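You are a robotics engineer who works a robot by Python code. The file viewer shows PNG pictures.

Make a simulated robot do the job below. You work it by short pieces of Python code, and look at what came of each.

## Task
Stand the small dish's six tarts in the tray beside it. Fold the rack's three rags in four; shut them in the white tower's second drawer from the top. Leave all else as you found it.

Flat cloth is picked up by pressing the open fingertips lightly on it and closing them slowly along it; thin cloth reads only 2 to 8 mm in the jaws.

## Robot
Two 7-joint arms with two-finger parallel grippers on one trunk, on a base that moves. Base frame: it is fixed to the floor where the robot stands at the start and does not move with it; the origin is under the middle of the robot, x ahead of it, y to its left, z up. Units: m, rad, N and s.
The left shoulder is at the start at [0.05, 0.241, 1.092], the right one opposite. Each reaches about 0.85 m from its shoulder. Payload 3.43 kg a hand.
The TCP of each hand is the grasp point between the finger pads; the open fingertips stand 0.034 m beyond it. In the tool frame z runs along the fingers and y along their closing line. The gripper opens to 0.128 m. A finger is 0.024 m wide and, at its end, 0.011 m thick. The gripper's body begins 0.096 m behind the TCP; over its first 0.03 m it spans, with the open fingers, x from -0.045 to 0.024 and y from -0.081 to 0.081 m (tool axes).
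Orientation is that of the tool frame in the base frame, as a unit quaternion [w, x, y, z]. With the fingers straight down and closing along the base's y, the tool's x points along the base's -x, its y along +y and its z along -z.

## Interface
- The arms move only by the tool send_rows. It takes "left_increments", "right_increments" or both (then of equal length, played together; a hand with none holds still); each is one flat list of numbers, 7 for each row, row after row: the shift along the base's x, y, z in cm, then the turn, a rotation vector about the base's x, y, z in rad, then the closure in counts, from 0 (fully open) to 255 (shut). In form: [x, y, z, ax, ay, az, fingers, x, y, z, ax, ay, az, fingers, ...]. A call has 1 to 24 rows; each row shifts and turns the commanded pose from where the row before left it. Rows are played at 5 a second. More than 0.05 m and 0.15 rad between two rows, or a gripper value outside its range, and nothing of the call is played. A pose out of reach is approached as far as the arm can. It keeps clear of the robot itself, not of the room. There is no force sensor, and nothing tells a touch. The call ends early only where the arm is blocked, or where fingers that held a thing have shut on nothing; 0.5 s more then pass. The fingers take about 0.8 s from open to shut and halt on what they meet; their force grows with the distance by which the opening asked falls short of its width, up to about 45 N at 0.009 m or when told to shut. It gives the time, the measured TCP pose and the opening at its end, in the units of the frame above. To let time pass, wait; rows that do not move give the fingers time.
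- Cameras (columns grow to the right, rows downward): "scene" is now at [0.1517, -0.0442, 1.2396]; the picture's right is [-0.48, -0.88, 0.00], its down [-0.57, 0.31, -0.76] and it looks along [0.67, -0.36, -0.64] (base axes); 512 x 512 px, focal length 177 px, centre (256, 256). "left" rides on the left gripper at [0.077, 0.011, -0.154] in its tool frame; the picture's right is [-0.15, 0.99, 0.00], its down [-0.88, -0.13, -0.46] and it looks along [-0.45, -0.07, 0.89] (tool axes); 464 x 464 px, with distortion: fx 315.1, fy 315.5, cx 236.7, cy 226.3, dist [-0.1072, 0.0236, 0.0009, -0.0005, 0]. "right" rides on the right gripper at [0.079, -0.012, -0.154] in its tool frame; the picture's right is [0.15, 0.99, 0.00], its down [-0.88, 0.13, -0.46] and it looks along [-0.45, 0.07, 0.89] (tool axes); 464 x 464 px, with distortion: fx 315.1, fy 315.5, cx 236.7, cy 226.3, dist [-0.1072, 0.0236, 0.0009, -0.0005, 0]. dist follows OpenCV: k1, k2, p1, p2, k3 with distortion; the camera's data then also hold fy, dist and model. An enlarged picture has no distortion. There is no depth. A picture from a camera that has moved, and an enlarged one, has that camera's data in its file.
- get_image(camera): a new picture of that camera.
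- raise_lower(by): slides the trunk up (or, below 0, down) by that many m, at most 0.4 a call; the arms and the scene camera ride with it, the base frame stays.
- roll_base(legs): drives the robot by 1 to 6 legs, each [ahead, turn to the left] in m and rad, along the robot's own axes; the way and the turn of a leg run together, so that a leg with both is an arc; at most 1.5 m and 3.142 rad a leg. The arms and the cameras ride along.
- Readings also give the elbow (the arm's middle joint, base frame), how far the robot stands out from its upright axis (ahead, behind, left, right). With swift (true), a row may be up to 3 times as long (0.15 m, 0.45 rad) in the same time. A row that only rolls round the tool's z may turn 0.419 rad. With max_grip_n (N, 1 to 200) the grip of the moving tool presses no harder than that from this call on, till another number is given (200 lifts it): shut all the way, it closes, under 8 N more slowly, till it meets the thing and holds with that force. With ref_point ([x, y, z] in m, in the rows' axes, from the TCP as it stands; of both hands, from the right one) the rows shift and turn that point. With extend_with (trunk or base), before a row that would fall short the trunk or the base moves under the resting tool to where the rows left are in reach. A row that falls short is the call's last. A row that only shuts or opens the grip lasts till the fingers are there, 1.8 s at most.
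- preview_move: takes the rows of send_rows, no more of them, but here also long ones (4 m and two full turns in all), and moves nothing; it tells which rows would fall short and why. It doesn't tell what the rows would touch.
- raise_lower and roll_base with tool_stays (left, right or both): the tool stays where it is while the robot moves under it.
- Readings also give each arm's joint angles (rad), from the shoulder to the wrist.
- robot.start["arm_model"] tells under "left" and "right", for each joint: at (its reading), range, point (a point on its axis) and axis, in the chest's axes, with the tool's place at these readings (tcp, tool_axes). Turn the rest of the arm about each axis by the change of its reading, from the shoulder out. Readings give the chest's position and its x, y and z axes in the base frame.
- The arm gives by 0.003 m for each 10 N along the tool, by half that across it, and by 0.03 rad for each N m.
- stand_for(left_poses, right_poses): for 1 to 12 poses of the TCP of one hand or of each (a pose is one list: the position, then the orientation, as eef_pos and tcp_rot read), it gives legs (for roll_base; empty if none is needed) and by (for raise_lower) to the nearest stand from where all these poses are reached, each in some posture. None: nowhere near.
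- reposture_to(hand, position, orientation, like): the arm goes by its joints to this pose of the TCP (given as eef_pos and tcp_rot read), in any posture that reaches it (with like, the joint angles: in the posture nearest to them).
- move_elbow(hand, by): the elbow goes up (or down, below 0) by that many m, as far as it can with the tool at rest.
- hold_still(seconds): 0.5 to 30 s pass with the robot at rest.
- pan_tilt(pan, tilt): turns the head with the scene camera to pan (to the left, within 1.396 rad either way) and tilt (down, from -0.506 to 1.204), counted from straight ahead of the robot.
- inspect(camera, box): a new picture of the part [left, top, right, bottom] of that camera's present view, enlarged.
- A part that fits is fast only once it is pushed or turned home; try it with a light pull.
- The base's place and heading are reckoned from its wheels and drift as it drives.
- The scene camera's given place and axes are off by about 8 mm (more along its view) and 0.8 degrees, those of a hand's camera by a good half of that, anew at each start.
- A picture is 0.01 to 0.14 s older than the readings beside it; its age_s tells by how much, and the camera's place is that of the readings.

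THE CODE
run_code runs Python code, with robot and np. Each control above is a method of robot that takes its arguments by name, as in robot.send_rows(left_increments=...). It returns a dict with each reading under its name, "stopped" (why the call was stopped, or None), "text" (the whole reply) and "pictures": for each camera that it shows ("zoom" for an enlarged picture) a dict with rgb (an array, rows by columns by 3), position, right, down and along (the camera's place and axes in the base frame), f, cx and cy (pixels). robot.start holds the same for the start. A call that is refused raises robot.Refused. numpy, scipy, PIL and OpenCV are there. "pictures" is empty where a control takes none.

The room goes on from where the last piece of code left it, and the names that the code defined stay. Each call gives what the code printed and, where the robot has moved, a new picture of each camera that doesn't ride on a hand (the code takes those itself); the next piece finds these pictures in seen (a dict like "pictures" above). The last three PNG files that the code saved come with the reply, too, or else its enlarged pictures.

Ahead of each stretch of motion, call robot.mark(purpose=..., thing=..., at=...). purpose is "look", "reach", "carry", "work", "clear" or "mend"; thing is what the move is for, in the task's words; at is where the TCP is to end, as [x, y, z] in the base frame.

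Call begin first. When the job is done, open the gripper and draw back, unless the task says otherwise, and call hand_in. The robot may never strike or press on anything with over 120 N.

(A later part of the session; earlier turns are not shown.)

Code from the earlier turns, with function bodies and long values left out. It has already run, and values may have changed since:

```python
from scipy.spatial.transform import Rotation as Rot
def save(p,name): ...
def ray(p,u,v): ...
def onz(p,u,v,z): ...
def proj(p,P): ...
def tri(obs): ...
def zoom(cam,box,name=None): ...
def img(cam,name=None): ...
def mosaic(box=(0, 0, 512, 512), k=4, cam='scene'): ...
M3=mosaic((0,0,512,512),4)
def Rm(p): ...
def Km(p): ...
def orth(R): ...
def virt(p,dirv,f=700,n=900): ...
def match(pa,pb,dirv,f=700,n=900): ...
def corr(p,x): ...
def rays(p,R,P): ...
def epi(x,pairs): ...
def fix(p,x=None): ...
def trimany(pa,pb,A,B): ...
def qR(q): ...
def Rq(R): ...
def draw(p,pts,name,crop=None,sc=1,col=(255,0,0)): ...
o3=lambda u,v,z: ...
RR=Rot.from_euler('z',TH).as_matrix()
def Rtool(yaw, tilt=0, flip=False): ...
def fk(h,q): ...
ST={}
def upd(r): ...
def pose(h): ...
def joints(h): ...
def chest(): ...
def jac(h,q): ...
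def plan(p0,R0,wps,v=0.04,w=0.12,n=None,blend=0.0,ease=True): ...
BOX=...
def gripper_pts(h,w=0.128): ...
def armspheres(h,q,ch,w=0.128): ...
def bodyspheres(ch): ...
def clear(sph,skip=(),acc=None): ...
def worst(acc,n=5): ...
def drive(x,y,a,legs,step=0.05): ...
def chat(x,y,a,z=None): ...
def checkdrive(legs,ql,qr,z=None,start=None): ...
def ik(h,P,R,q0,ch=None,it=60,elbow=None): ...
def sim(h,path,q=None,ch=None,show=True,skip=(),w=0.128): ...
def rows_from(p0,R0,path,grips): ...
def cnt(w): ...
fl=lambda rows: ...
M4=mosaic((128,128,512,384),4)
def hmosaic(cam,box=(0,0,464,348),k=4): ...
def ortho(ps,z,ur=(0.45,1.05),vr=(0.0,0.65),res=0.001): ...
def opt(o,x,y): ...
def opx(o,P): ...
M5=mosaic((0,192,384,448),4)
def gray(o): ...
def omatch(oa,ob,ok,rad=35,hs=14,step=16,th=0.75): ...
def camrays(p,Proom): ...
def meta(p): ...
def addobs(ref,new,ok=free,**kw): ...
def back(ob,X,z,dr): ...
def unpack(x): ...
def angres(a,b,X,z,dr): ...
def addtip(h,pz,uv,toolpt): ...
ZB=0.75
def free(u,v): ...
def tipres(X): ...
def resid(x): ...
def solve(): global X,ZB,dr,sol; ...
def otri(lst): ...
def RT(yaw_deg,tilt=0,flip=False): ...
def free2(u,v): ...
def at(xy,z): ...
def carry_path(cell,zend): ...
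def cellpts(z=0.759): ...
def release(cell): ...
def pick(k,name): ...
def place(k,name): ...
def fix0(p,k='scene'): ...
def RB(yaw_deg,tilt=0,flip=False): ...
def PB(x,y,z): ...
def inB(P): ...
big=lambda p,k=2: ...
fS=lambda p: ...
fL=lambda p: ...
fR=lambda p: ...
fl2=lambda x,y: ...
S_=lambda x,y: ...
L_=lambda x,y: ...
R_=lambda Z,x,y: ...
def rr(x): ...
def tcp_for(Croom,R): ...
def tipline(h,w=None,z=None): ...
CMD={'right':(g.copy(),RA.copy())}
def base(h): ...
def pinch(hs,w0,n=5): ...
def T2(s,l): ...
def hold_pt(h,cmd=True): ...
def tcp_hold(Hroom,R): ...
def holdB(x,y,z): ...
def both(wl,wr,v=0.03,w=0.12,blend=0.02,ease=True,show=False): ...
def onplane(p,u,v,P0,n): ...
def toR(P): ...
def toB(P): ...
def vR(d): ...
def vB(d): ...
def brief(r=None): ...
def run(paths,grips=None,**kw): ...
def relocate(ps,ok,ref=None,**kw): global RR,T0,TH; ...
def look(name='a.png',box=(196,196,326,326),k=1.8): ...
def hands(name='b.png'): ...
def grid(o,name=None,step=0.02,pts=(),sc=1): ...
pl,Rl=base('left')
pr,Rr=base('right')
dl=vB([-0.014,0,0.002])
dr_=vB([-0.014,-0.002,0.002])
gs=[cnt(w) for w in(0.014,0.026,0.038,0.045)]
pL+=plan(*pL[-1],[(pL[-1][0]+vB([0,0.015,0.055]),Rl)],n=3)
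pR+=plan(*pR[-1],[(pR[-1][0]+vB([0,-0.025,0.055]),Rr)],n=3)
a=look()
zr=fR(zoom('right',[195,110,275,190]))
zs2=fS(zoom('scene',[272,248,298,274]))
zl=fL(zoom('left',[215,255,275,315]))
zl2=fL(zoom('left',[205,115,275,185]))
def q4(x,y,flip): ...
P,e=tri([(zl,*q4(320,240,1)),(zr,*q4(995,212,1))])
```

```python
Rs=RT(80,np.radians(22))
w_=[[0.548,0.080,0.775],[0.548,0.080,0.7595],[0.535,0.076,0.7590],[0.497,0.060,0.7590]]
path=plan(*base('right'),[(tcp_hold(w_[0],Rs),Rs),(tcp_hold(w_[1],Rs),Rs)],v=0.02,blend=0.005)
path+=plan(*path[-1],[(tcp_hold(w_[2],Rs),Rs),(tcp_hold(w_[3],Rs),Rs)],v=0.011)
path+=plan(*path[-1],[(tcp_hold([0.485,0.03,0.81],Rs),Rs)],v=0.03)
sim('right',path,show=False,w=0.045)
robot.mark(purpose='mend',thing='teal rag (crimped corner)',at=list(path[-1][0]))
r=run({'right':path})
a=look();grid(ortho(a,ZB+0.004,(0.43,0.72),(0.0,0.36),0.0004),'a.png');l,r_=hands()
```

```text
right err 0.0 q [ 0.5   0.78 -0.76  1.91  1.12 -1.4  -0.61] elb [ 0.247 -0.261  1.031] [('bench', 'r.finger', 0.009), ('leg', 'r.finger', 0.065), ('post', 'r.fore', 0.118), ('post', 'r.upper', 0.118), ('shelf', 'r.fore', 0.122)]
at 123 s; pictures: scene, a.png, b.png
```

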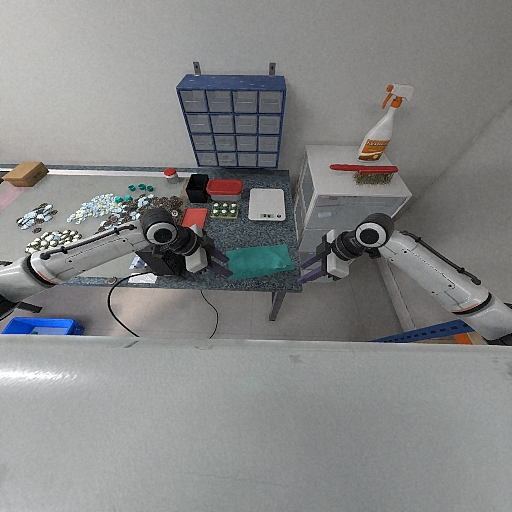

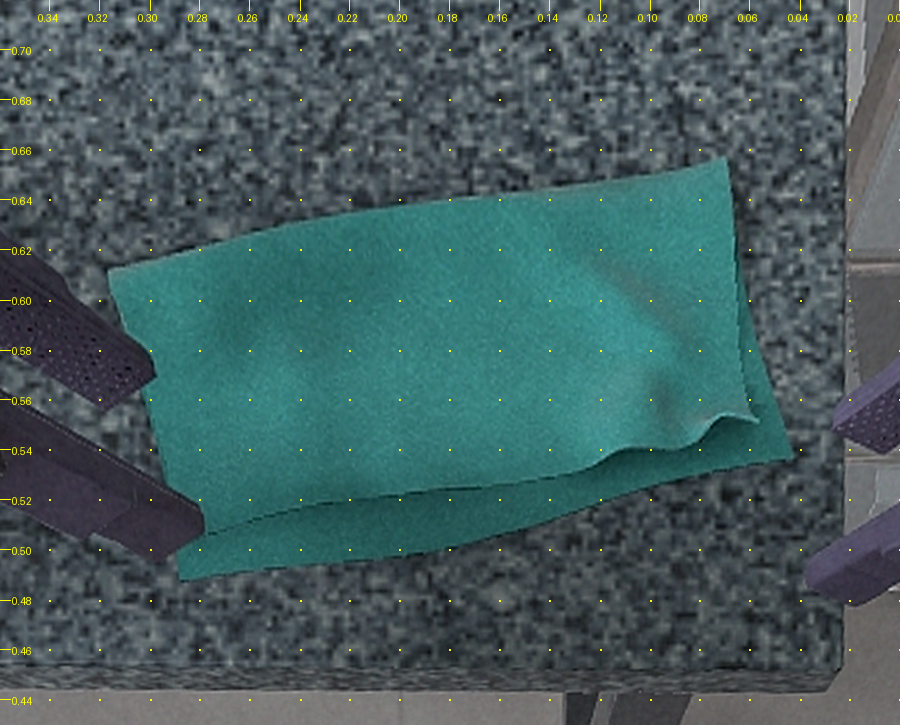

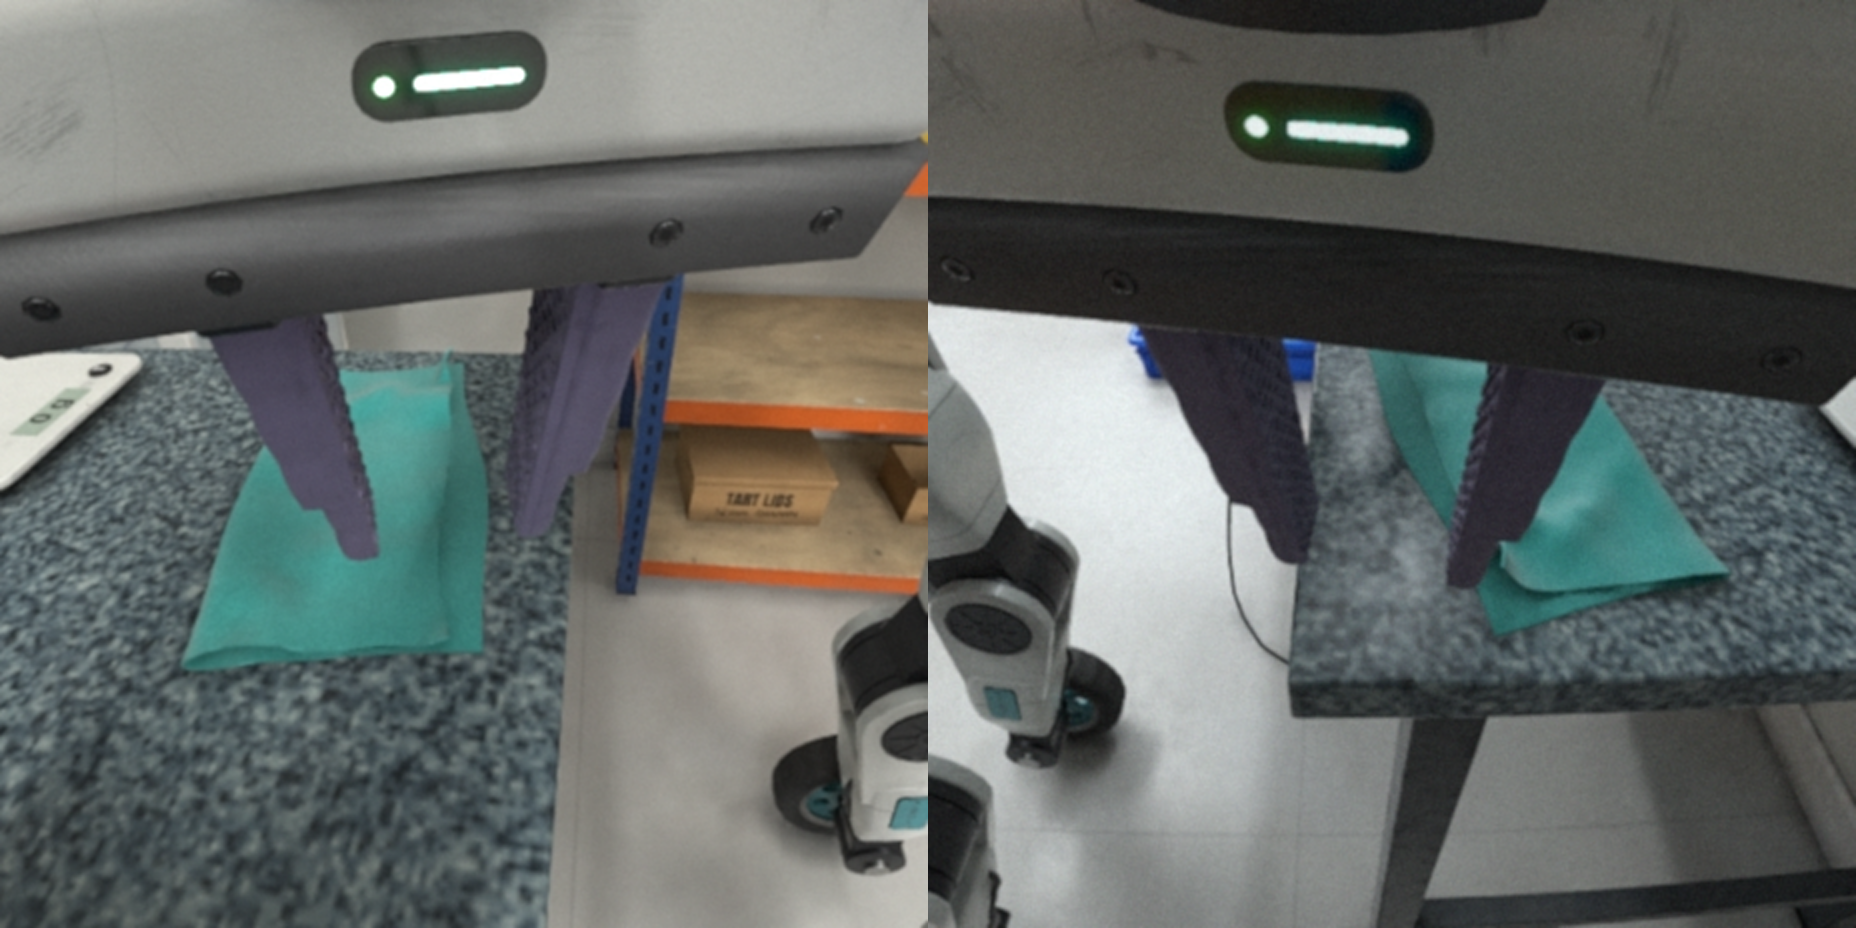

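```python
a=fS(zoom('scene',[290,170,420,300]))
def enh(im,lo=None,hi=None):
    g=im.astype(float);lo=np.percentile(g,8) if lo is None else lo;hi=np.percentile(g,92) if hi is None else hi
    return np.clip((g-lo)/(hi-lo)*255,0,255).astype('uint8')
save(big(enh(M3['rgb'][900:1350,1130:1650],90,170),2.2),'a.png')
save(big(enh(M4['rgb'][380:850,600:1100],90,170),2.2),'b.png')
save(big(enh(M5['rgb'][150:600,1040:1450],90,170),2.2),'c.png')
```

```text
at 123 s; pictures: a.png, b.png, c.png
```

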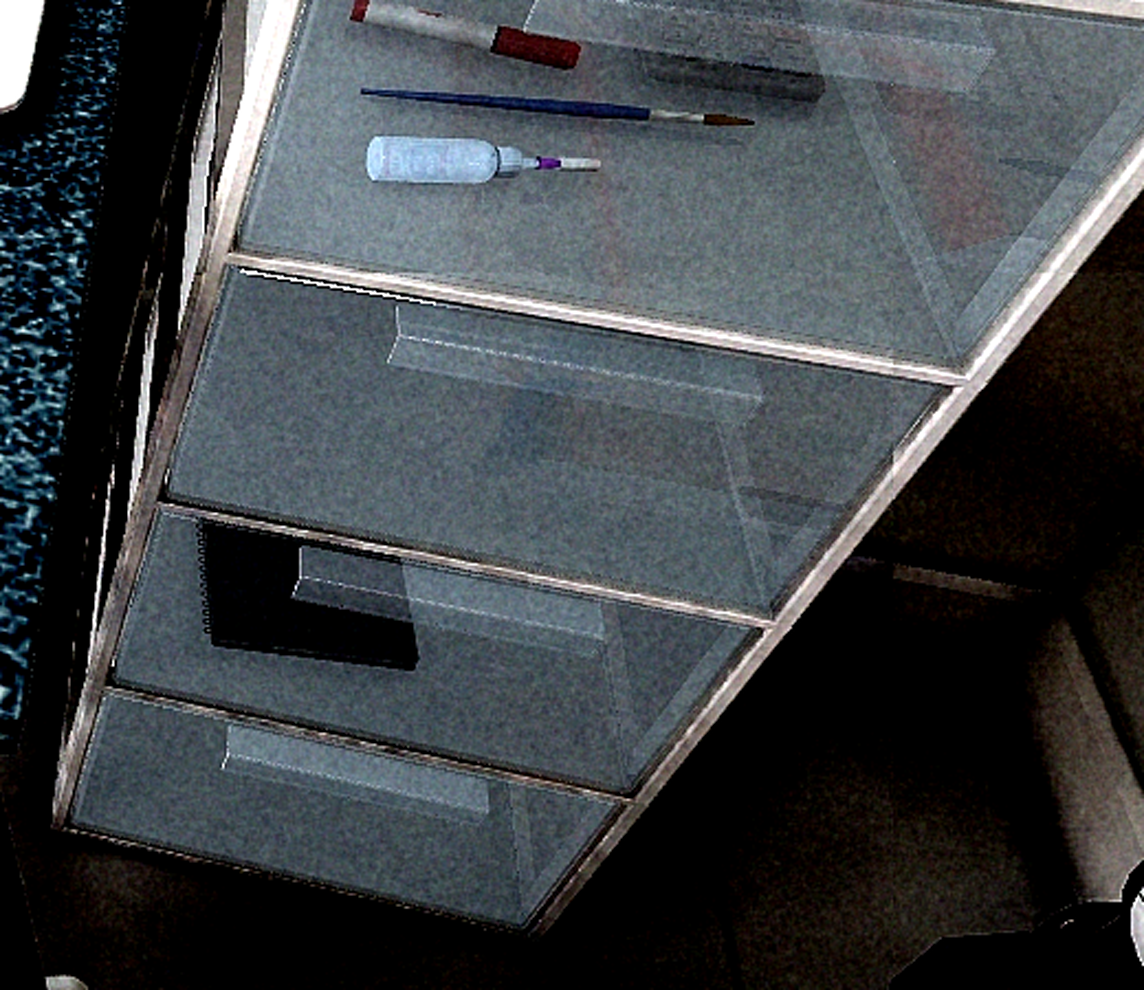

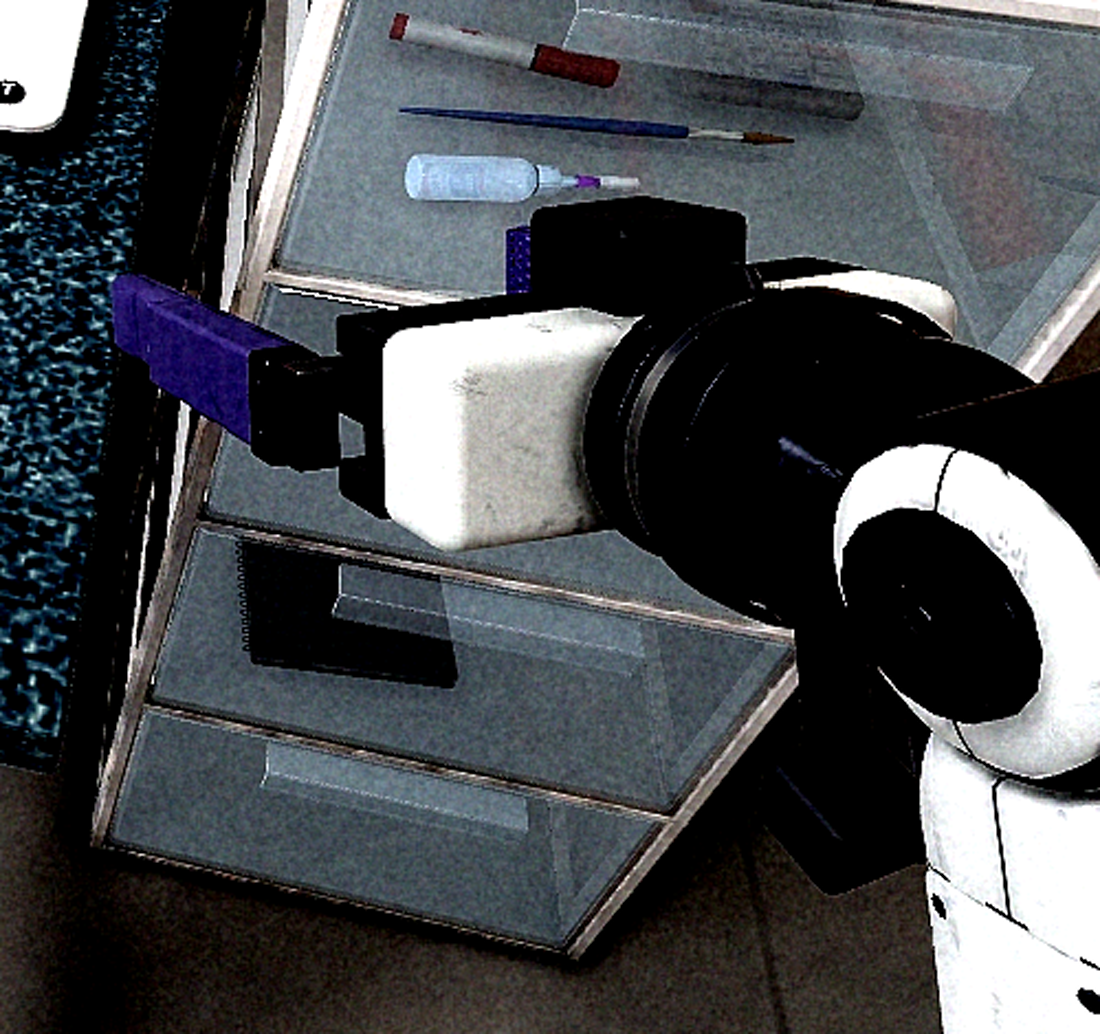

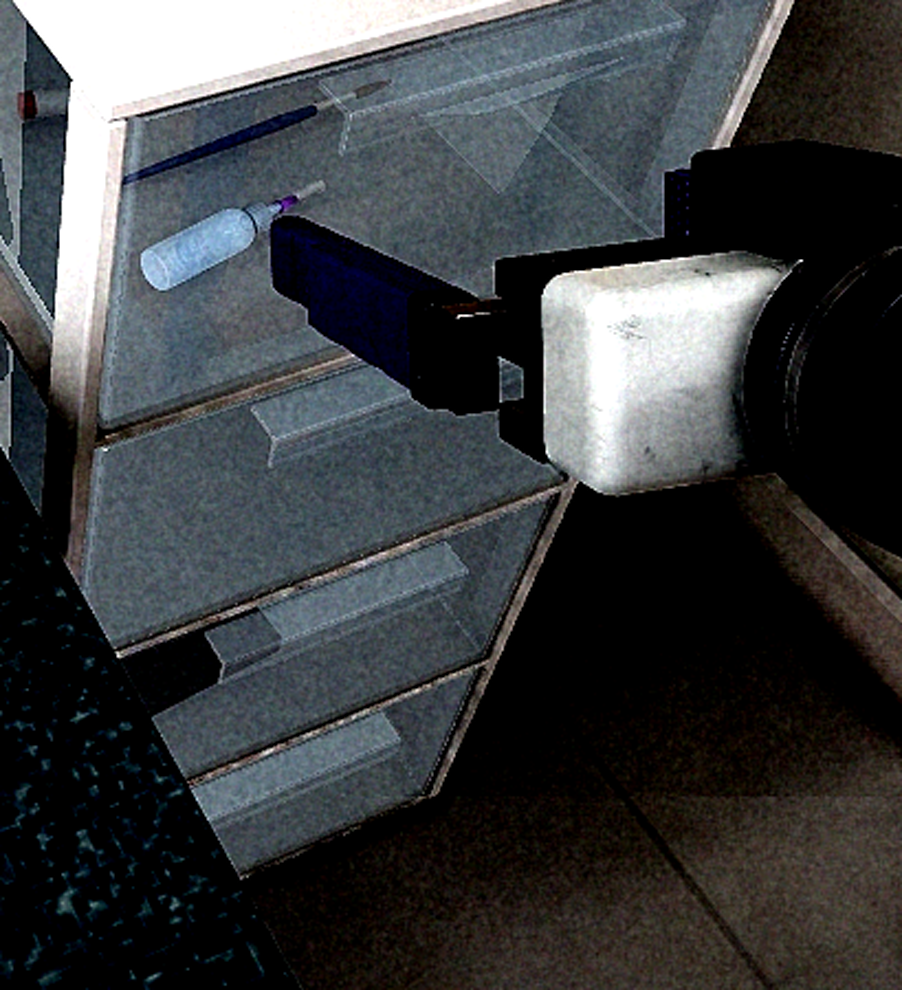

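```python
RR0=Rot.from_euler('z',np.radians(-18.75)).as_matrix()
F3o=fix0(M3);F5o=fS(M5)
A_=lambda x,y:(F3o,1130+x/2.2,900+y/2.2);C_=lambda x,y:(F5o,1040+x/2.2,150+y/2.2)
for nm,a_,c_ in [('handle root L',(398,307),(251,408)),('handle bend L',(398,337),(274,438)),('handle lip L',(389,362),(270,466)),('rail1 left',(230,258),(97,442)),('rail2 right',(770,625),(570,483)),('rail3 right',(632,800),(488,662)),('h3 bend L',(300,577),(223,660)),('h3 bend R',(606,634),(467,573)),('h3 lip L',(293,598),(220,681))]:
    P,e=tri([A_(*a_),C_(*c_)]);print(nm,P@RR0,np.round(e,4))
def onu(ob,u):
    o,d=ray(*ob);o=o@RR0;d=d@RR0;return o+d*(u-o[0])/d[0]
for nm,a_ in [('rail1 L',(230,258)),('rail1 R',(967,381)),('rail2 L',(162,507)),('rail2 R',(770,625))]: print(nm,onu(A_(*a_),0.812))
print('bend R',onu(A_(762,399),0.785))
```

```text
handle root L [ 0.8258 -0.1527  0.6377] [0. 0.]
handle bend L [ 0.8026 -0.1524  0.6378] [0.0009 0.0009]
handle lip L [ 0.799  -0.1512  0.6207] [0.0002 0.0002]
rail1 left [ 0.8252 -0.0593  0.6537] [0.0003 0.0003]
rail2 right [ 0.8197 -0.424   0.4416] [0.0019 0.0019]
rail3 right [ 0.8208 -0.4231  0.2231] [0.0009 0.0009]
h3 bend L [ 0.8046 -0.1532  0.4178] [0.0013 0.0013]
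h3 bend R [ 0.7958 -0.329   0.4287] [0.0017 0.0017]
h3 lip L [ 0.8028 -0.1533  0.397 ] [0.0008 0.0008]
rail1 L [ 0.812  -0.0571  0.6648]
rail1 R [ 0.812  -0.4202  0.6636]
rail2 L [ 0.812  -0.0593  0.4497]
rail2 R [ 0.812  -0.4179  0.4486]
bend R [ 0.785  -0.3238  0.6529]
at 123 s; pictures: none, as the robot has not moved
```

```python
BOX['tower']=([0.823,-0.437,0],[1.25,-0.047,0.88]);BOX['leg']=([0.50,0.05,0],[0.545,0.095,0.72]);BOX['spray']=([0.84,-0.42,0.88],[1.1,-0.1,1.16])
RH=RR@np.array([[0,0,1.],[-1,0,0],[0,-1,0]])   # fingers ahead, closing vertically, camera to the right
fwd=0.15;dn=-0.19
shift=PB(fwd,0,dn)-PB(0,0,0);c0,C0=chest();chD=(c0+shift,C0)
pre=toB([0.735,-0.225,0.632])
pR=plan(*base('right'),[(toB([0.53,-0.10,0.87]),(Rot.from_rotvec(Rot.from_matrix(RH@base('right')[1].T).as_rotvec()*0.4).as_matrix()@base('right')[1])),(pre-shift,RH)],v=0.04,w=0.13,blend=0.03)
qr=sim('right',pR,w=0.05)
pL=plan(*base('left'),[(toB([0.51,0.34,1.0]),RT(-55,0.6)),(PB(0.45,0.21,1.25),RB(-25,0.9))],v=0.04,blend=0.03)
ql=sim('left',pL,w=0.05,show=False)
checkdrive([[fwd,0]],ql,qr,z=c0[2]+dn)
gH=toB([0.818-0.034,-0.225,0.629])
q=sim('right',plan(pre,RH,[(gH,RH),(gH+vB([-0.27,0,0]),RH)]),qr,chD,w=0.02)
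```

```text
0 tcp [0.489 0.015 0.845] elb [ 0.239 -0.27   1.035] wr [ 0.46  -0.069  1.064] [ 0.47  0.82 -0.74  1.95  1.08 -1.36 -0.62] 0.0
1 tcp [ 0.498 -0.01   0.85 ] elb [ 0.221 -0.288  1.047] wr [ 0.443 -0.085  1.067] [ 0.42  0.9  -0.71  2.02  1.01 -1.27 -0.62] 0.0
2 tcp [ 0.506 -0.034  0.856] elb [ 0.203 -0.304  1.06 ] wr [ 0.425 -0.102  1.067] [ 0.36  0.98 -0.68  2.07  0.92 -1.17 -0.62] 0.0
3 tcp [ 0.515 -0.059  0.861] elb [ 0.185 -0.318  1.074] wr [ 0.409 -0.118  1.063] [ 0.28  1.06 -0.64  2.11  0.83 -1.05 -0.61] 0.0
4 tcp [ 0.524 -0.083  0.866] elb [ 0.168 -0.329  1.089] wr [ 0.395 -0.134  1.057] [ 0.19  1.13 -0.61  2.13  0.71 -0.92 -0.57] 0.0
5 tcp [ 0.532 -0.104  0.867] elb [ 0.153 -0.336  1.099] wr [ 0.381 -0.148  1.043] [ 0.09  1.18 -0.57  2.13  0.55 -0.8  -0.51] 0.0
6 tcp [ 0.539 -0.121  0.862] elb [ 0.138 -0.335  1.096] wr [ 0.368 -0.157  1.02 ] [-0.03  1.17 -0.52  2.11  0.33 -0.68 -0.41] 0.0
7 tcp [ 0.546 -0.137  0.856] elb [ 0.12  -0.329  1.082] wr [ 0.357 -0.166  0.994] [-0.15  1.12 -0.44  2.06  0.08 -0.59 -0.32] 0.0
8 tcp [ 0.553 -0.153  0.85 ] elb [ 0.099 -0.314  1.058] wr [ 0.349 -0.175  0.966] [-0.26  1.02 -0.34  1.99 -0.15 -0.48 -0.26] 0.0
9 tcp [ 0.56  -0.17   0.844] elb [ 0.076 -0.287  1.027] wr [ 0.344 -0.185  0.936] [-0.33  0.86 -0.22  1.9  -0.38 -0.35 -0.24] 0.0
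10 tcp [ 0.567 -0.186  0.837] elb [ 0.057 -0.244  0.989] wr [ 0.341 -0.196  0.905] [-0.36  0.66 -0.08  1.78 -0.6  -0.17 -0.25] 0.0
11 tcp [ 0.574 -0.202  0.831] elb [ 0.053 -0.181  0.951] wr [ 0.342 -0.207  0.872] [-0.32  0.41  0.11  1.65 -0.78  0.09 -0.32] 0.0
12 tcp [ 0.581 -0.218  0.825] elb [ 0.075 -0.124  0.927] wr [ 0.346 -0.22   0.839] [-0.22  0.21  0.31  1.48 -0.83  0.37 -0.5 ] 0.0
13 tcp [ 0.585 -0.226  0.822] elb [ 0.091 -0.108  0.922] wr [ 0.349 -0.226  0.822] [-0.16  0.15  0.39  1.39 -0.82  0.49 -0.61] 0.0
right err 0.0 q [-0.16  0.15  0.39  1.39 -0.82  0.49 -0.61] elb [ 0.091 -0.108  0.922] [('shelf', 'r.fore', 0.031), ('shelf', 'r.upper', 0.031), ('bench', 'r.finger', 0.06), ('leg', 'r.finger', 0.098), ('post', 'r.cam', 0.105)]
left err 0.0 q [ 1.39  1.12 -0.63  2.28  1.44 -1.51  0.67] elb [0.265 0.703 1.215] [('heater', 'l.cam', 0.049), ('bench', 'l.finger', 0.088), ('heater', 'l.body', 0.095), ('heater', 'l.wrist', 0.101), ('heater', 'l.finger', 0.12)]
end [0.219  0.1888] 0.45380895325927917 [('tower', 'r.finger', 0.055), ('leg', 'knee', 0.065), ('bench', 'hip', 0.105), ('post', 'r.cam', 0.106), ('shelflow', 'r.cam', 0.107)]
0 tcp [ 0.755 -0.225  0.631] elb [ 0.26  -0.109  0.731] wr [ 0.519 -0.225  0.631] [-0.1   0.16  0.38  1.33 -0.82  0.49 -0.62] 0.0
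1 tcp [ 0.773 -0.225  0.629] elb [ 0.279 -0.11   0.731] wr [ 0.537 -0.225  0.629] [-0.04  0.16  0.37  1.27 -0.83  0.49 -0.63] 0.0
2 tcp [ 0.733 -0.225  0.629] elb [ 0.241 -0.105  0.732] wr [ 0.497 -0.225  0.629] [-0.16  0.14  0.39  1.38 -0.81  0.51 -0.62] 0.0
3 tcp [ 0.693 -0.225  0.629] elb [ 0.207 -0.098  0.736] wr [ 0.457 -0.225  0.629] [-0.28  0.12  0.43  1.47 -0.79  0.54 -0.62] 0.0
4 tcp [ 0.654 -0.225  0.629] elb [ 0.175 -0.09   0.744] wr [ 0.418 -0.225  0.629] [-0.38  0.09  0.47  1.54 -0.77  0.58 -0.62] 0.0
5 tcp [ 0.614 -0.225  0.629] elb [ 0.146 -0.08   0.754] wr [ 0.378 -0.225  0.629] [-0.48  0.05  0.51  1.6  -0.75  0.64 -0.64] 0.0
6 tcp [ 0.574 -0.225  0.629] elb [ 0.121 -0.069  0.766] wr [ 0.338 -0.225  0.629] [-0.57  0.01  0.55  1.63 -0.72  0.71 -0.66] 0.0
7 tcp [ 0.534 -0.225  0.629] elb [ 0.098 -0.058  0.779] wr [ 0.298 -0.225  0.629] [-0.65 -0.02  0.59  1.65 -0.69  0.79 -0.68] 0.0
8 tcp [ 0.514 -0.225  0.629] elb [ 0.088 -0.053  0.786] wr [ 0.278 -0.225  0.629] [-0.69 -0.04  0.61  1.65 -0.67  0.83 -0.69] 0.0
right err 0.0 q [-0.69 -0.04  0.61  1.65 -0.67  0.83 -0.69] elb [ 0.088 -0.053  0.786] [('tower', 'r.finger', 0.016), ('post', 'r.cam', 0.099), ('shelflow', 'r.cam', 0.1), ('bench', 'r.fore', 0.143), ('tower', 'r.body', 0.146)]
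at 123 s; pictures: none, as the robot has not moved
```

```python
def simj(h,qa,qb,ch=None,w=0.05,n=12,show=False):
    acc={};ch=chest() if ch is None else ch
    for s in np.linspace(0,1,n):
        q=qa+s*(qb-qa);clear(armspheres(h,q,ch,w),acc=acc)
        if show:
            p,R,pts,_=fk(h,q);print(round(s,2),toR(ch[1]@p+ch[0]).round(3),toR(ch[1]@pts[3]+ch[0]).round(3))
    print(h,'joint path',worst(acc))
qT,e,pts=ik('right',pre-shift,RH,qr,elbow=toB([0.09,-0.16,0.93]));print(qT,e,toR(pts[3]))
simj('right',joints('right'),qT,show=True)
q=sim('right',plan(pre,RH,[(gH,RH),(gH+vB([-0.27,0,0]),RH)]),qT,chD,w=0.02)
```

```text
[-0.2107  0.2975  0.2067  1.3887 -0.3492  0.4053 -0.9152] 4.800768509990893e-16 [ 0.0807 -0.149   0.9336]
0.0 [0.484 0.027 0.842] [ 0.246 -0.261  1.03 ]
0.09 [0.539 0.026 0.843] [ 0.238 -0.252  1.016]
0.18 [0.589 0.014 0.849] [ 0.228 -0.242  1.003]
0.27 [ 0.629 -0.008  0.856] [ 0.216 -0.233  0.99 ]
0.36 [ 0.66  -0.039  0.863] [ 0.203 -0.223  0.978]
0.45 [ 0.679 -0.074  0.869] [ 0.188 -0.213  0.968]
0.55 [ 0.686 -0.111  0.872] [ 0.173 -0.203  0.958]
0.64 [ 0.682 -0.146  0.871] [ 0.156 -0.192  0.95 ]
0.73 [ 0.669 -0.176  0.866] [ 0.138 -0.182  0.944]
0.82 [ 0.648 -0.2    0.856] [ 0.12  -0.171  0.939]
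0.91 [ 0.619 -0.217  0.842] [ 0.1   -0.16   0.935]
1.0 [ 0.585 -0.226  0.822] [ 0.081 -0.149  0.934]
right joint path [('bench', 'r.finger', 0.056), ('leg', 'r.finger', 0.083), ('tower', 'r.finger', 0.092), ('post', 'r.cam', 0.105), ('shelflow', 'r.cam', 0.108)]
0 tcp [ 0.755 -0.225  0.631] elb [ 0.25  -0.149  0.742] wr [ 0.519 -0.225  0.631] [-0.15  0.3   0.19  1.33 -0.35  0.4  -0.92] 0.0
1 tcp [ 0.773 -0.225  0.629] elb [ 0.269 -0.149  0.741] wr [ 0.537 -0.225  0.629] [-0.08  0.3   0.17  1.27 -0.36  0.4  -0.92] 0.0
2 tcp [ 0.733 -0.225  0.629] elb [ 0.231 -0.147  0.743] wr [ 0.497 -0.225  0.629] [-0.21  0.29  0.21  1.38 -0.35  0.42 -0.92] 0.0
3 tcp [ 0.693 -0.225  0.629] elb [ 0.195 -0.143  0.749] wr [ 0.457 -0.225  0.629] [-0.33  0.28  0.25  1.47 -0.34  0.44 -0.92] 0.0
4 tcp [ 0.654 -0.225  0.629] elb [ 0.161 -0.136  0.759] wr [ 0.418 -0.225  0.629] [-0.45  0.25  0.29  1.54 -0.32  0.49 -0.93] 0.0
5 tcp [ 0.614 -0.225  0.629] elb [ 0.131 -0.129  0.771] wr [ 0.378 -0.225  0.629] [-0.56  0.22  0.33  1.6  -0.31  0.54 -0.94] 0.0
6 tcp [ 0.574 -0.225  0.629] elb [ 0.103 -0.12   0.785] wr [ 0.338 -0.225  0.629] [-0.66  0.19  0.37  1.63 -0.3   0.61 -0.95] 0.0
7 tcp [ 0.534 -0.225  0.629] elb [ 0.079 -0.111  0.801] wr [ 0.298 -0.225  0.629] [-0.75  0.16  0.4   1.65 -0.28  0.69 -0.96] 0.0
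8 tcp [ 0.514 -0.225  0.629] elb [ 0.068 -0.107  0.809] wr [ 0.278 -0.225  0.629] [-0.79  0.15  0.42  1.65 -0.28  0.73 -0.96] 0.0
right err 0.0 q [-0.79  0.15  0.42  1.65 -0.28  0.73 -0.96] elb [ 0.068 -0.107  0.809] [('tower', 'r.finger', 0.016), ('post', 'r.cam', 0.099), ('shelflow', 'r.cam', 0.1), ('tower', 'r.body', 0.146), ('post', 'r.wrist', 0.147)]
at 123 s; pictures: none, as the robot has not moved
```

```python
robot.mark(purpose='clear',thing='teal rag',at=list(pL[-1][0]))
r=run({'left':pL,'right':[base('right')]},{'left':cnt(0.042),'right':cnt(0.052)})
robot.mark(purpose='reach',thing="the white tower's second drawer",at=list(pre))
r=upd(robot.reposture_to(hand='right',position=list(pre-shift),orientation=Rq(RH),like=list(qT)));CMD.clear();brief(r)
checkdrive([[fwd,0]],joints('left'),joints('right'),z=c0[2]+dn)
```

```text
stopped: None  t 129.0
left tcp [0.5163 0.4014 1.2495] hold [0.5333 0.3937 1.2232] z-axis [ 0.713 -0.326 -0.62 ] y-axis [0.417 0.909 0.001] w 0.0423 elbow [0.262 0.704 1.217] q [ 1.4   1.13 -0.65  2.29  1.44 -1.5   0.67]
right tcp [ 0.5854 -0.2256  0.8216] hold [ 0.6164 -0.2346  0.8217] z-axis [1.    0.    0.004] y-axis [ 0.004  0.001 -1.   ] w 0.0519 elbow [ 0.081 -0.148  0.933] q [-0.21  0.29  0.21  1.38 -0.34  0.41 -0.92]
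base uv [0.069  0.1876] head 0.5 chest z 1.2262 out [0.55, 0.28, 0.59, 0.52]
end [0.219  0.1888] 0.45380895325927917 [('tower', 'r.finger', 0.055), ('leg', 'knee', 0.065), ('bench', 'hip', 0.105), ('post', 'r.cam', 0.106), ('shelflow', 'r.cam', 0.108)]
at 129 s; pictures: scene
```

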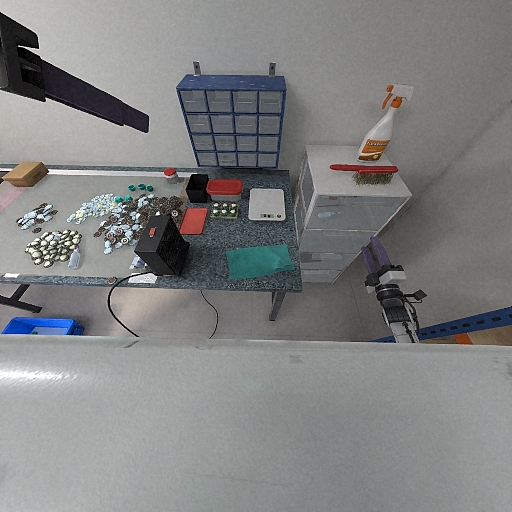

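```python
Mh=fS(mosaic((256,128,512,384),4))
r=upd(robot.roll_base(legs=[[fwd,0]]))
r=upd(robot.raise_lower(by=dn));CMD.clear()
M10=fS(mosaic((128,128,512,384),4))
relocate(M10,lambda u,v:(0.67<u<0.76 and 0.04<v<0.39) or (0.48<u<0.76 and 0.33<v<0.40))
brief(r)
save(M10,'a.png');rr_=fR(img('right'));z=fR(zoom('right',[120,100,360,340]));save(big(enh(z['rgb']),2),'b.png')
```

```text
relocate 175 mean shift mm [ 0.5 -0.8  0. ] turn deg -0.03 res mm 0.06
relocate 175 mean shift mm [-0.  0.  0.] turn deg 0.01 res mm 0.05
stopped: None  t 133.1
left tcp [0.6673 0.4021 1.0605] hold [0.6843 0.3943 1.0342] z-axis [ 0.714 -0.326 -0.62 ] y-axis [0.416 0.909 0.001] w 0.0423 elbow [0.414 0.705 1.027] q [ 1.4   1.12 -0.64  2.29  1.44 -1.5   0.67]
right tcp [ 0.7368 -0.2247  0.6322] hold [ 0.7678 -0.2337  0.6322] z-axis [ 1.    -0.    -0.001] y-axis [-0.001  0.001 -1.   ] w 0.0519 elbow [ 0.232 -0.148  0.744] q [-0.21  0.3   0.2   1.39 -0.35  0.4  -0.92]
base uv [0.2228 0.1883] head 0.2 chest z 1.0364 out [0.55, 0.28, 0.59, 0.52]
at 133 s; pictures: scene, a.png, b.png
```

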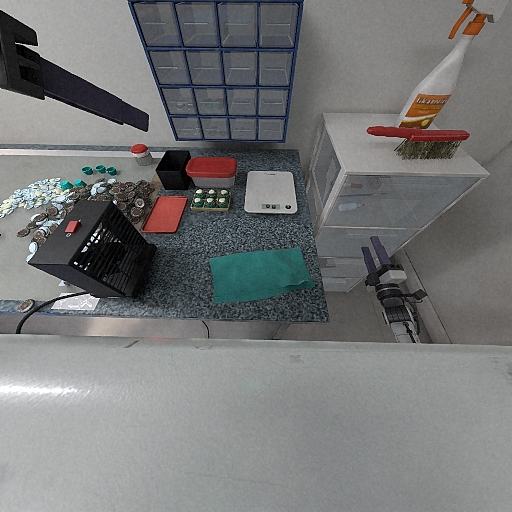

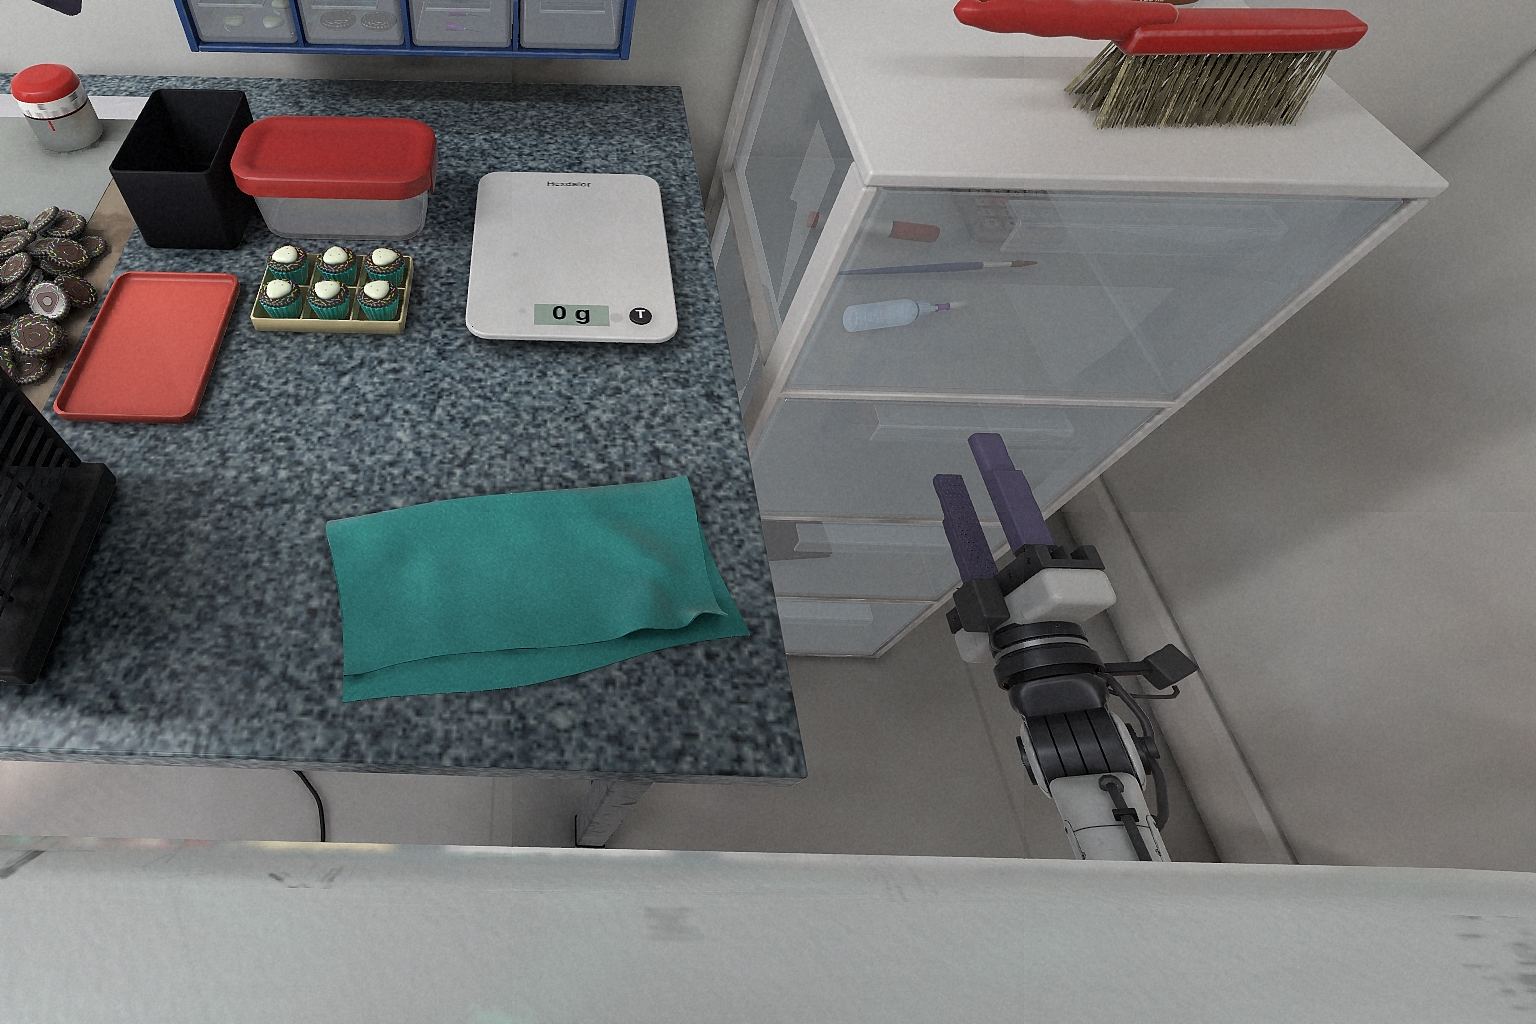

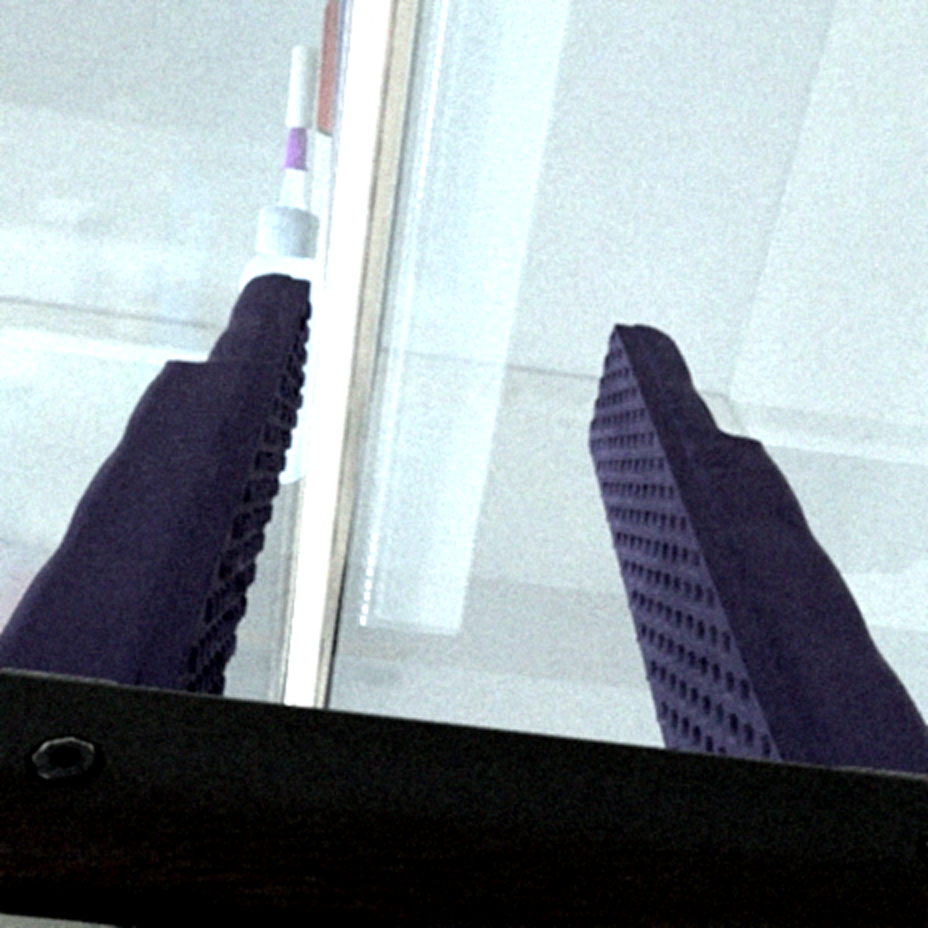

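```python
zs=fS(zoom('scene',[335,215,410,290]));save(big(enh(zs['rgb'],100,160),2),'a.png')
pts=[toB([u,v,z_]) for v in(-0.152,-0.33) for u,z_ in[(0.824,0.638),(0.801,0.638),(0.801,0.62)]]
print(proj(zs,np.array(pts))*2,proj(z,np.array(pts))*2)
```

```text
[[152.5824 205.2846]
 [172.8971 268.4914]
 [145.1069 308.8298]
 [785.9103 219.5524]
 [817.9162 283.2178]
 [775.7782 323.3533]] [[ 385.071   561.1677]
 [ 380.4762  612.3191]
 [ 458.0507  621.7975]
 [ 505.9518 -288.7968]
 [ 512.442  -307.6281]
 [ 621.7108 -288.1345]]
at 133 s; pictures: a.png
```

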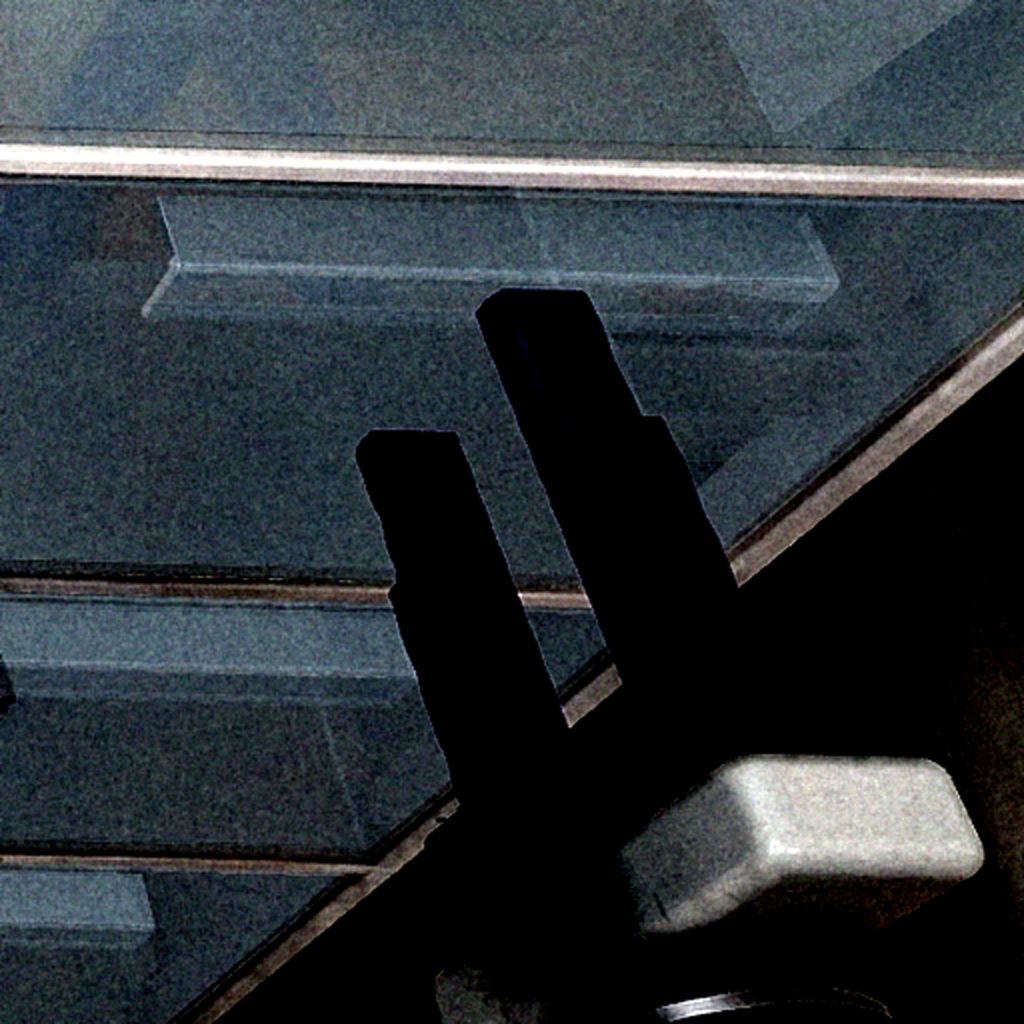

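```python
b_,e1=tri([(zs,178/2,265/2),(z,362/2,622/2)]);l_,e2=tri([(zs,146/2,314/2),(z,460/2,634/2)]);print(toR(b_),e1,toR(l_),e2)
zc=(toR(b_)[2]+toR(l_)[2])/2;uc=toR(b_)[0];assert abs(zc-0.63)<0.006 and abs(uc-0.80)<0.008
RH=RR@np.array([[0,0,1.],[-1,0,0],[0,-1,0]])
gH=toB([uc+0.015-0.034,-0.236,zc])
robot.mark(purpose='reach',thing="the white tower's second drawer",at=list(gH))
r=run({'right':plan(*base('right'),[(gH,RH)],v=0.016)},{'right':cnt(0.045)})
r=run({'right':[(gH,RH)]},{'right':255},max_grip_n=30);print('w',ST['right_width'])
robot.mark(purpose='work',thing="the white tower's second drawer (pull open)",at=list(gH+vB([-0.27,0,0])))
r=run({'right':plan(gH,RH,[(gH+vB([-0.04,0,0]),RH)],v=0.012)});brief(r)
a=zoom('scene',[300,110,500,310]);save(big(a,2),'a.png')
```

```text
[ 0.7985 -0.1507  0.6422] [0.0003209030947092003, 0.0003209030947090781] [ 0.7984 -0.1511  0.6199] [0.000761207686234946, 0.000761207686234996]
w 0.0238
stopped: None  t 137.0
left tcp [0.6673 0.4023 1.0598] hold [0.6844 0.3945 1.0335] z-axis [ 0.714 -0.326 -0.62 ] y-axis [0.416 0.909 0.001] w 0.0423 elbow [0.413 0.705 1.026] q [ 1.39  1.12 -0.64  2.29  1.44 -1.5   0.67]
right tcp [ 0.7403 -0.2359  0.6318] hold [ 0.7713 -0.2449  0.6319] z-axis [ 1.    -0.002  0.001] y-axis [ 0.001 -0.003 -1.   ] w 0.0238 elbow [ 0.239 -0.155  0.745] q [-0.19  0.32  0.21  1.35 -0.34  0.42 -0.91]
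base uv [0.2228 0.1883] head 0.2 chest z 1.0364 out [0.55, 0.28, 0.59, 0.53]
at 137 s; pictures: scene, a.png
```

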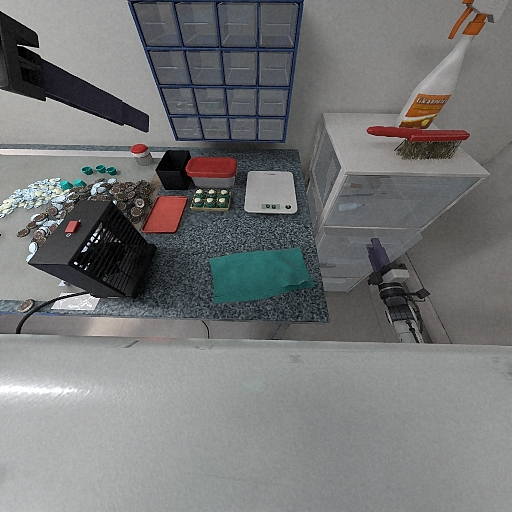

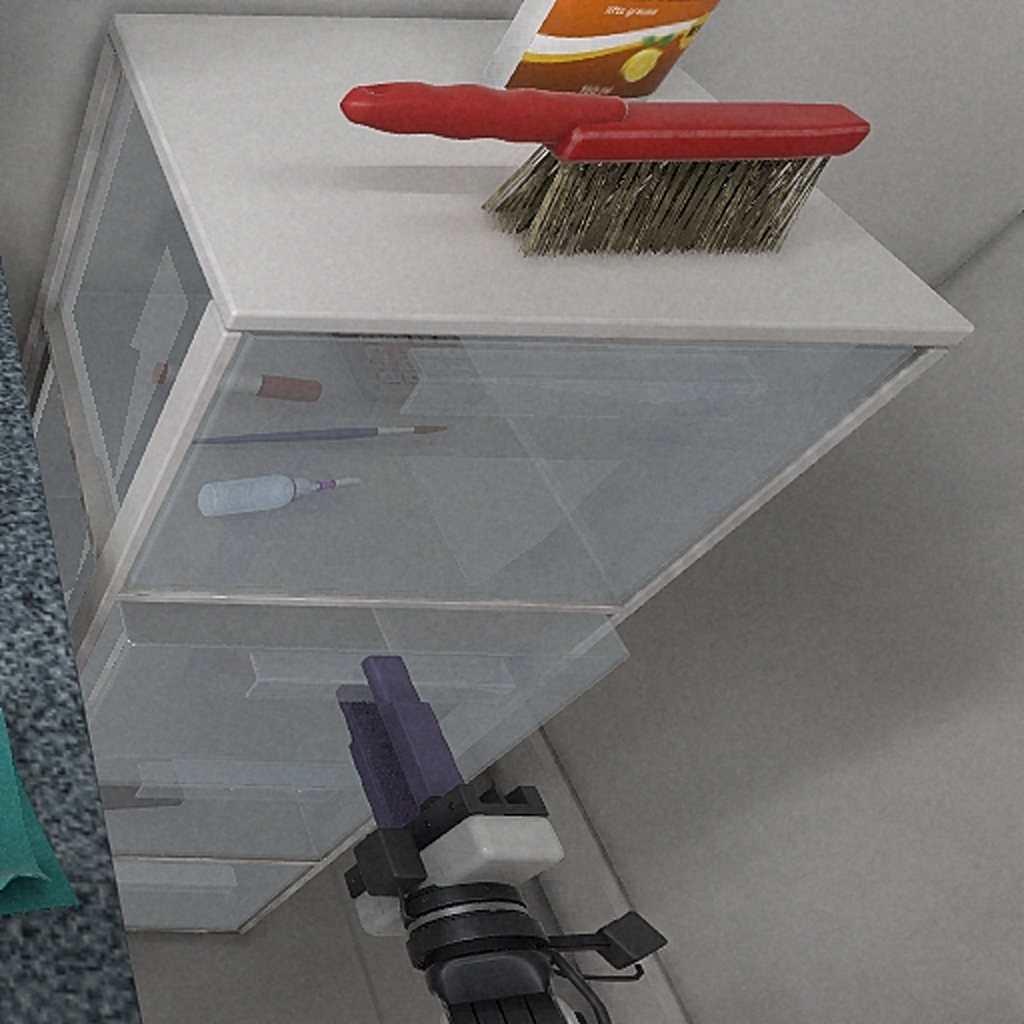

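```python
af=fS(a);f_=toR(onz(af,230/2,318/2,0.882));b_=toR(onz(af,112/2,17/2,0.882));print(f_,b_)
depth=b_[0]-f_[0];pull=min(0.265,0.66*depth);print(depth,pull)
path=plan(*base('right'),[(gH+vB([-pull+0.04,0,0]),RH)],v=0.024)+plan(gH+vB([-pull+0.04,0,0]),RH,[(gH+vB([-pull,0,0]),RH)],v=0.011,ease=False)
r=run({'right':path});brief(r)
a=fS(zoom('scene',[300,150,500,350]));save(big(a,2),'a.png')
```

```text
[ 0.8135 -0.041   0.882 ] [ 1.1967 -0.0451  0.882 ]
0.38326672582115884 0.25295603904196484
right off by mm [0.1 1.1 0.9]
stopped: None  t 140.1
left tcp [0.6673 0.4025 1.0596] hold [0.6844 0.3947 1.0333] z-axis [ 0.714 -0.326 -0.62 ] y-axis [0.416 0.909 0.001] w 0.0423 elbow [0.413 0.705 1.026] q [ 1.39  1.12 -0.64  2.29  1.44 -1.5   0.67]
right tcp [ 0.5266 -0.2349  0.6319] hold [ 0.5576 -0.2439  0.632 ] z-axis [ 1.    -0.     0.003] y-axis [ 0.003 -0.002 -1.   ] w 0.0238 elbow [ 0.077 -0.115  0.804] q [-0.76  0.17  0.43  1.64 -0.29  0.72 -0.94]
base uv [0.2228 0.1883] head 0.2 chest z 1.0364 out [0.49, 0.28, 0.59, 0.52]
at 140 s; pictures: scene, a.png
```

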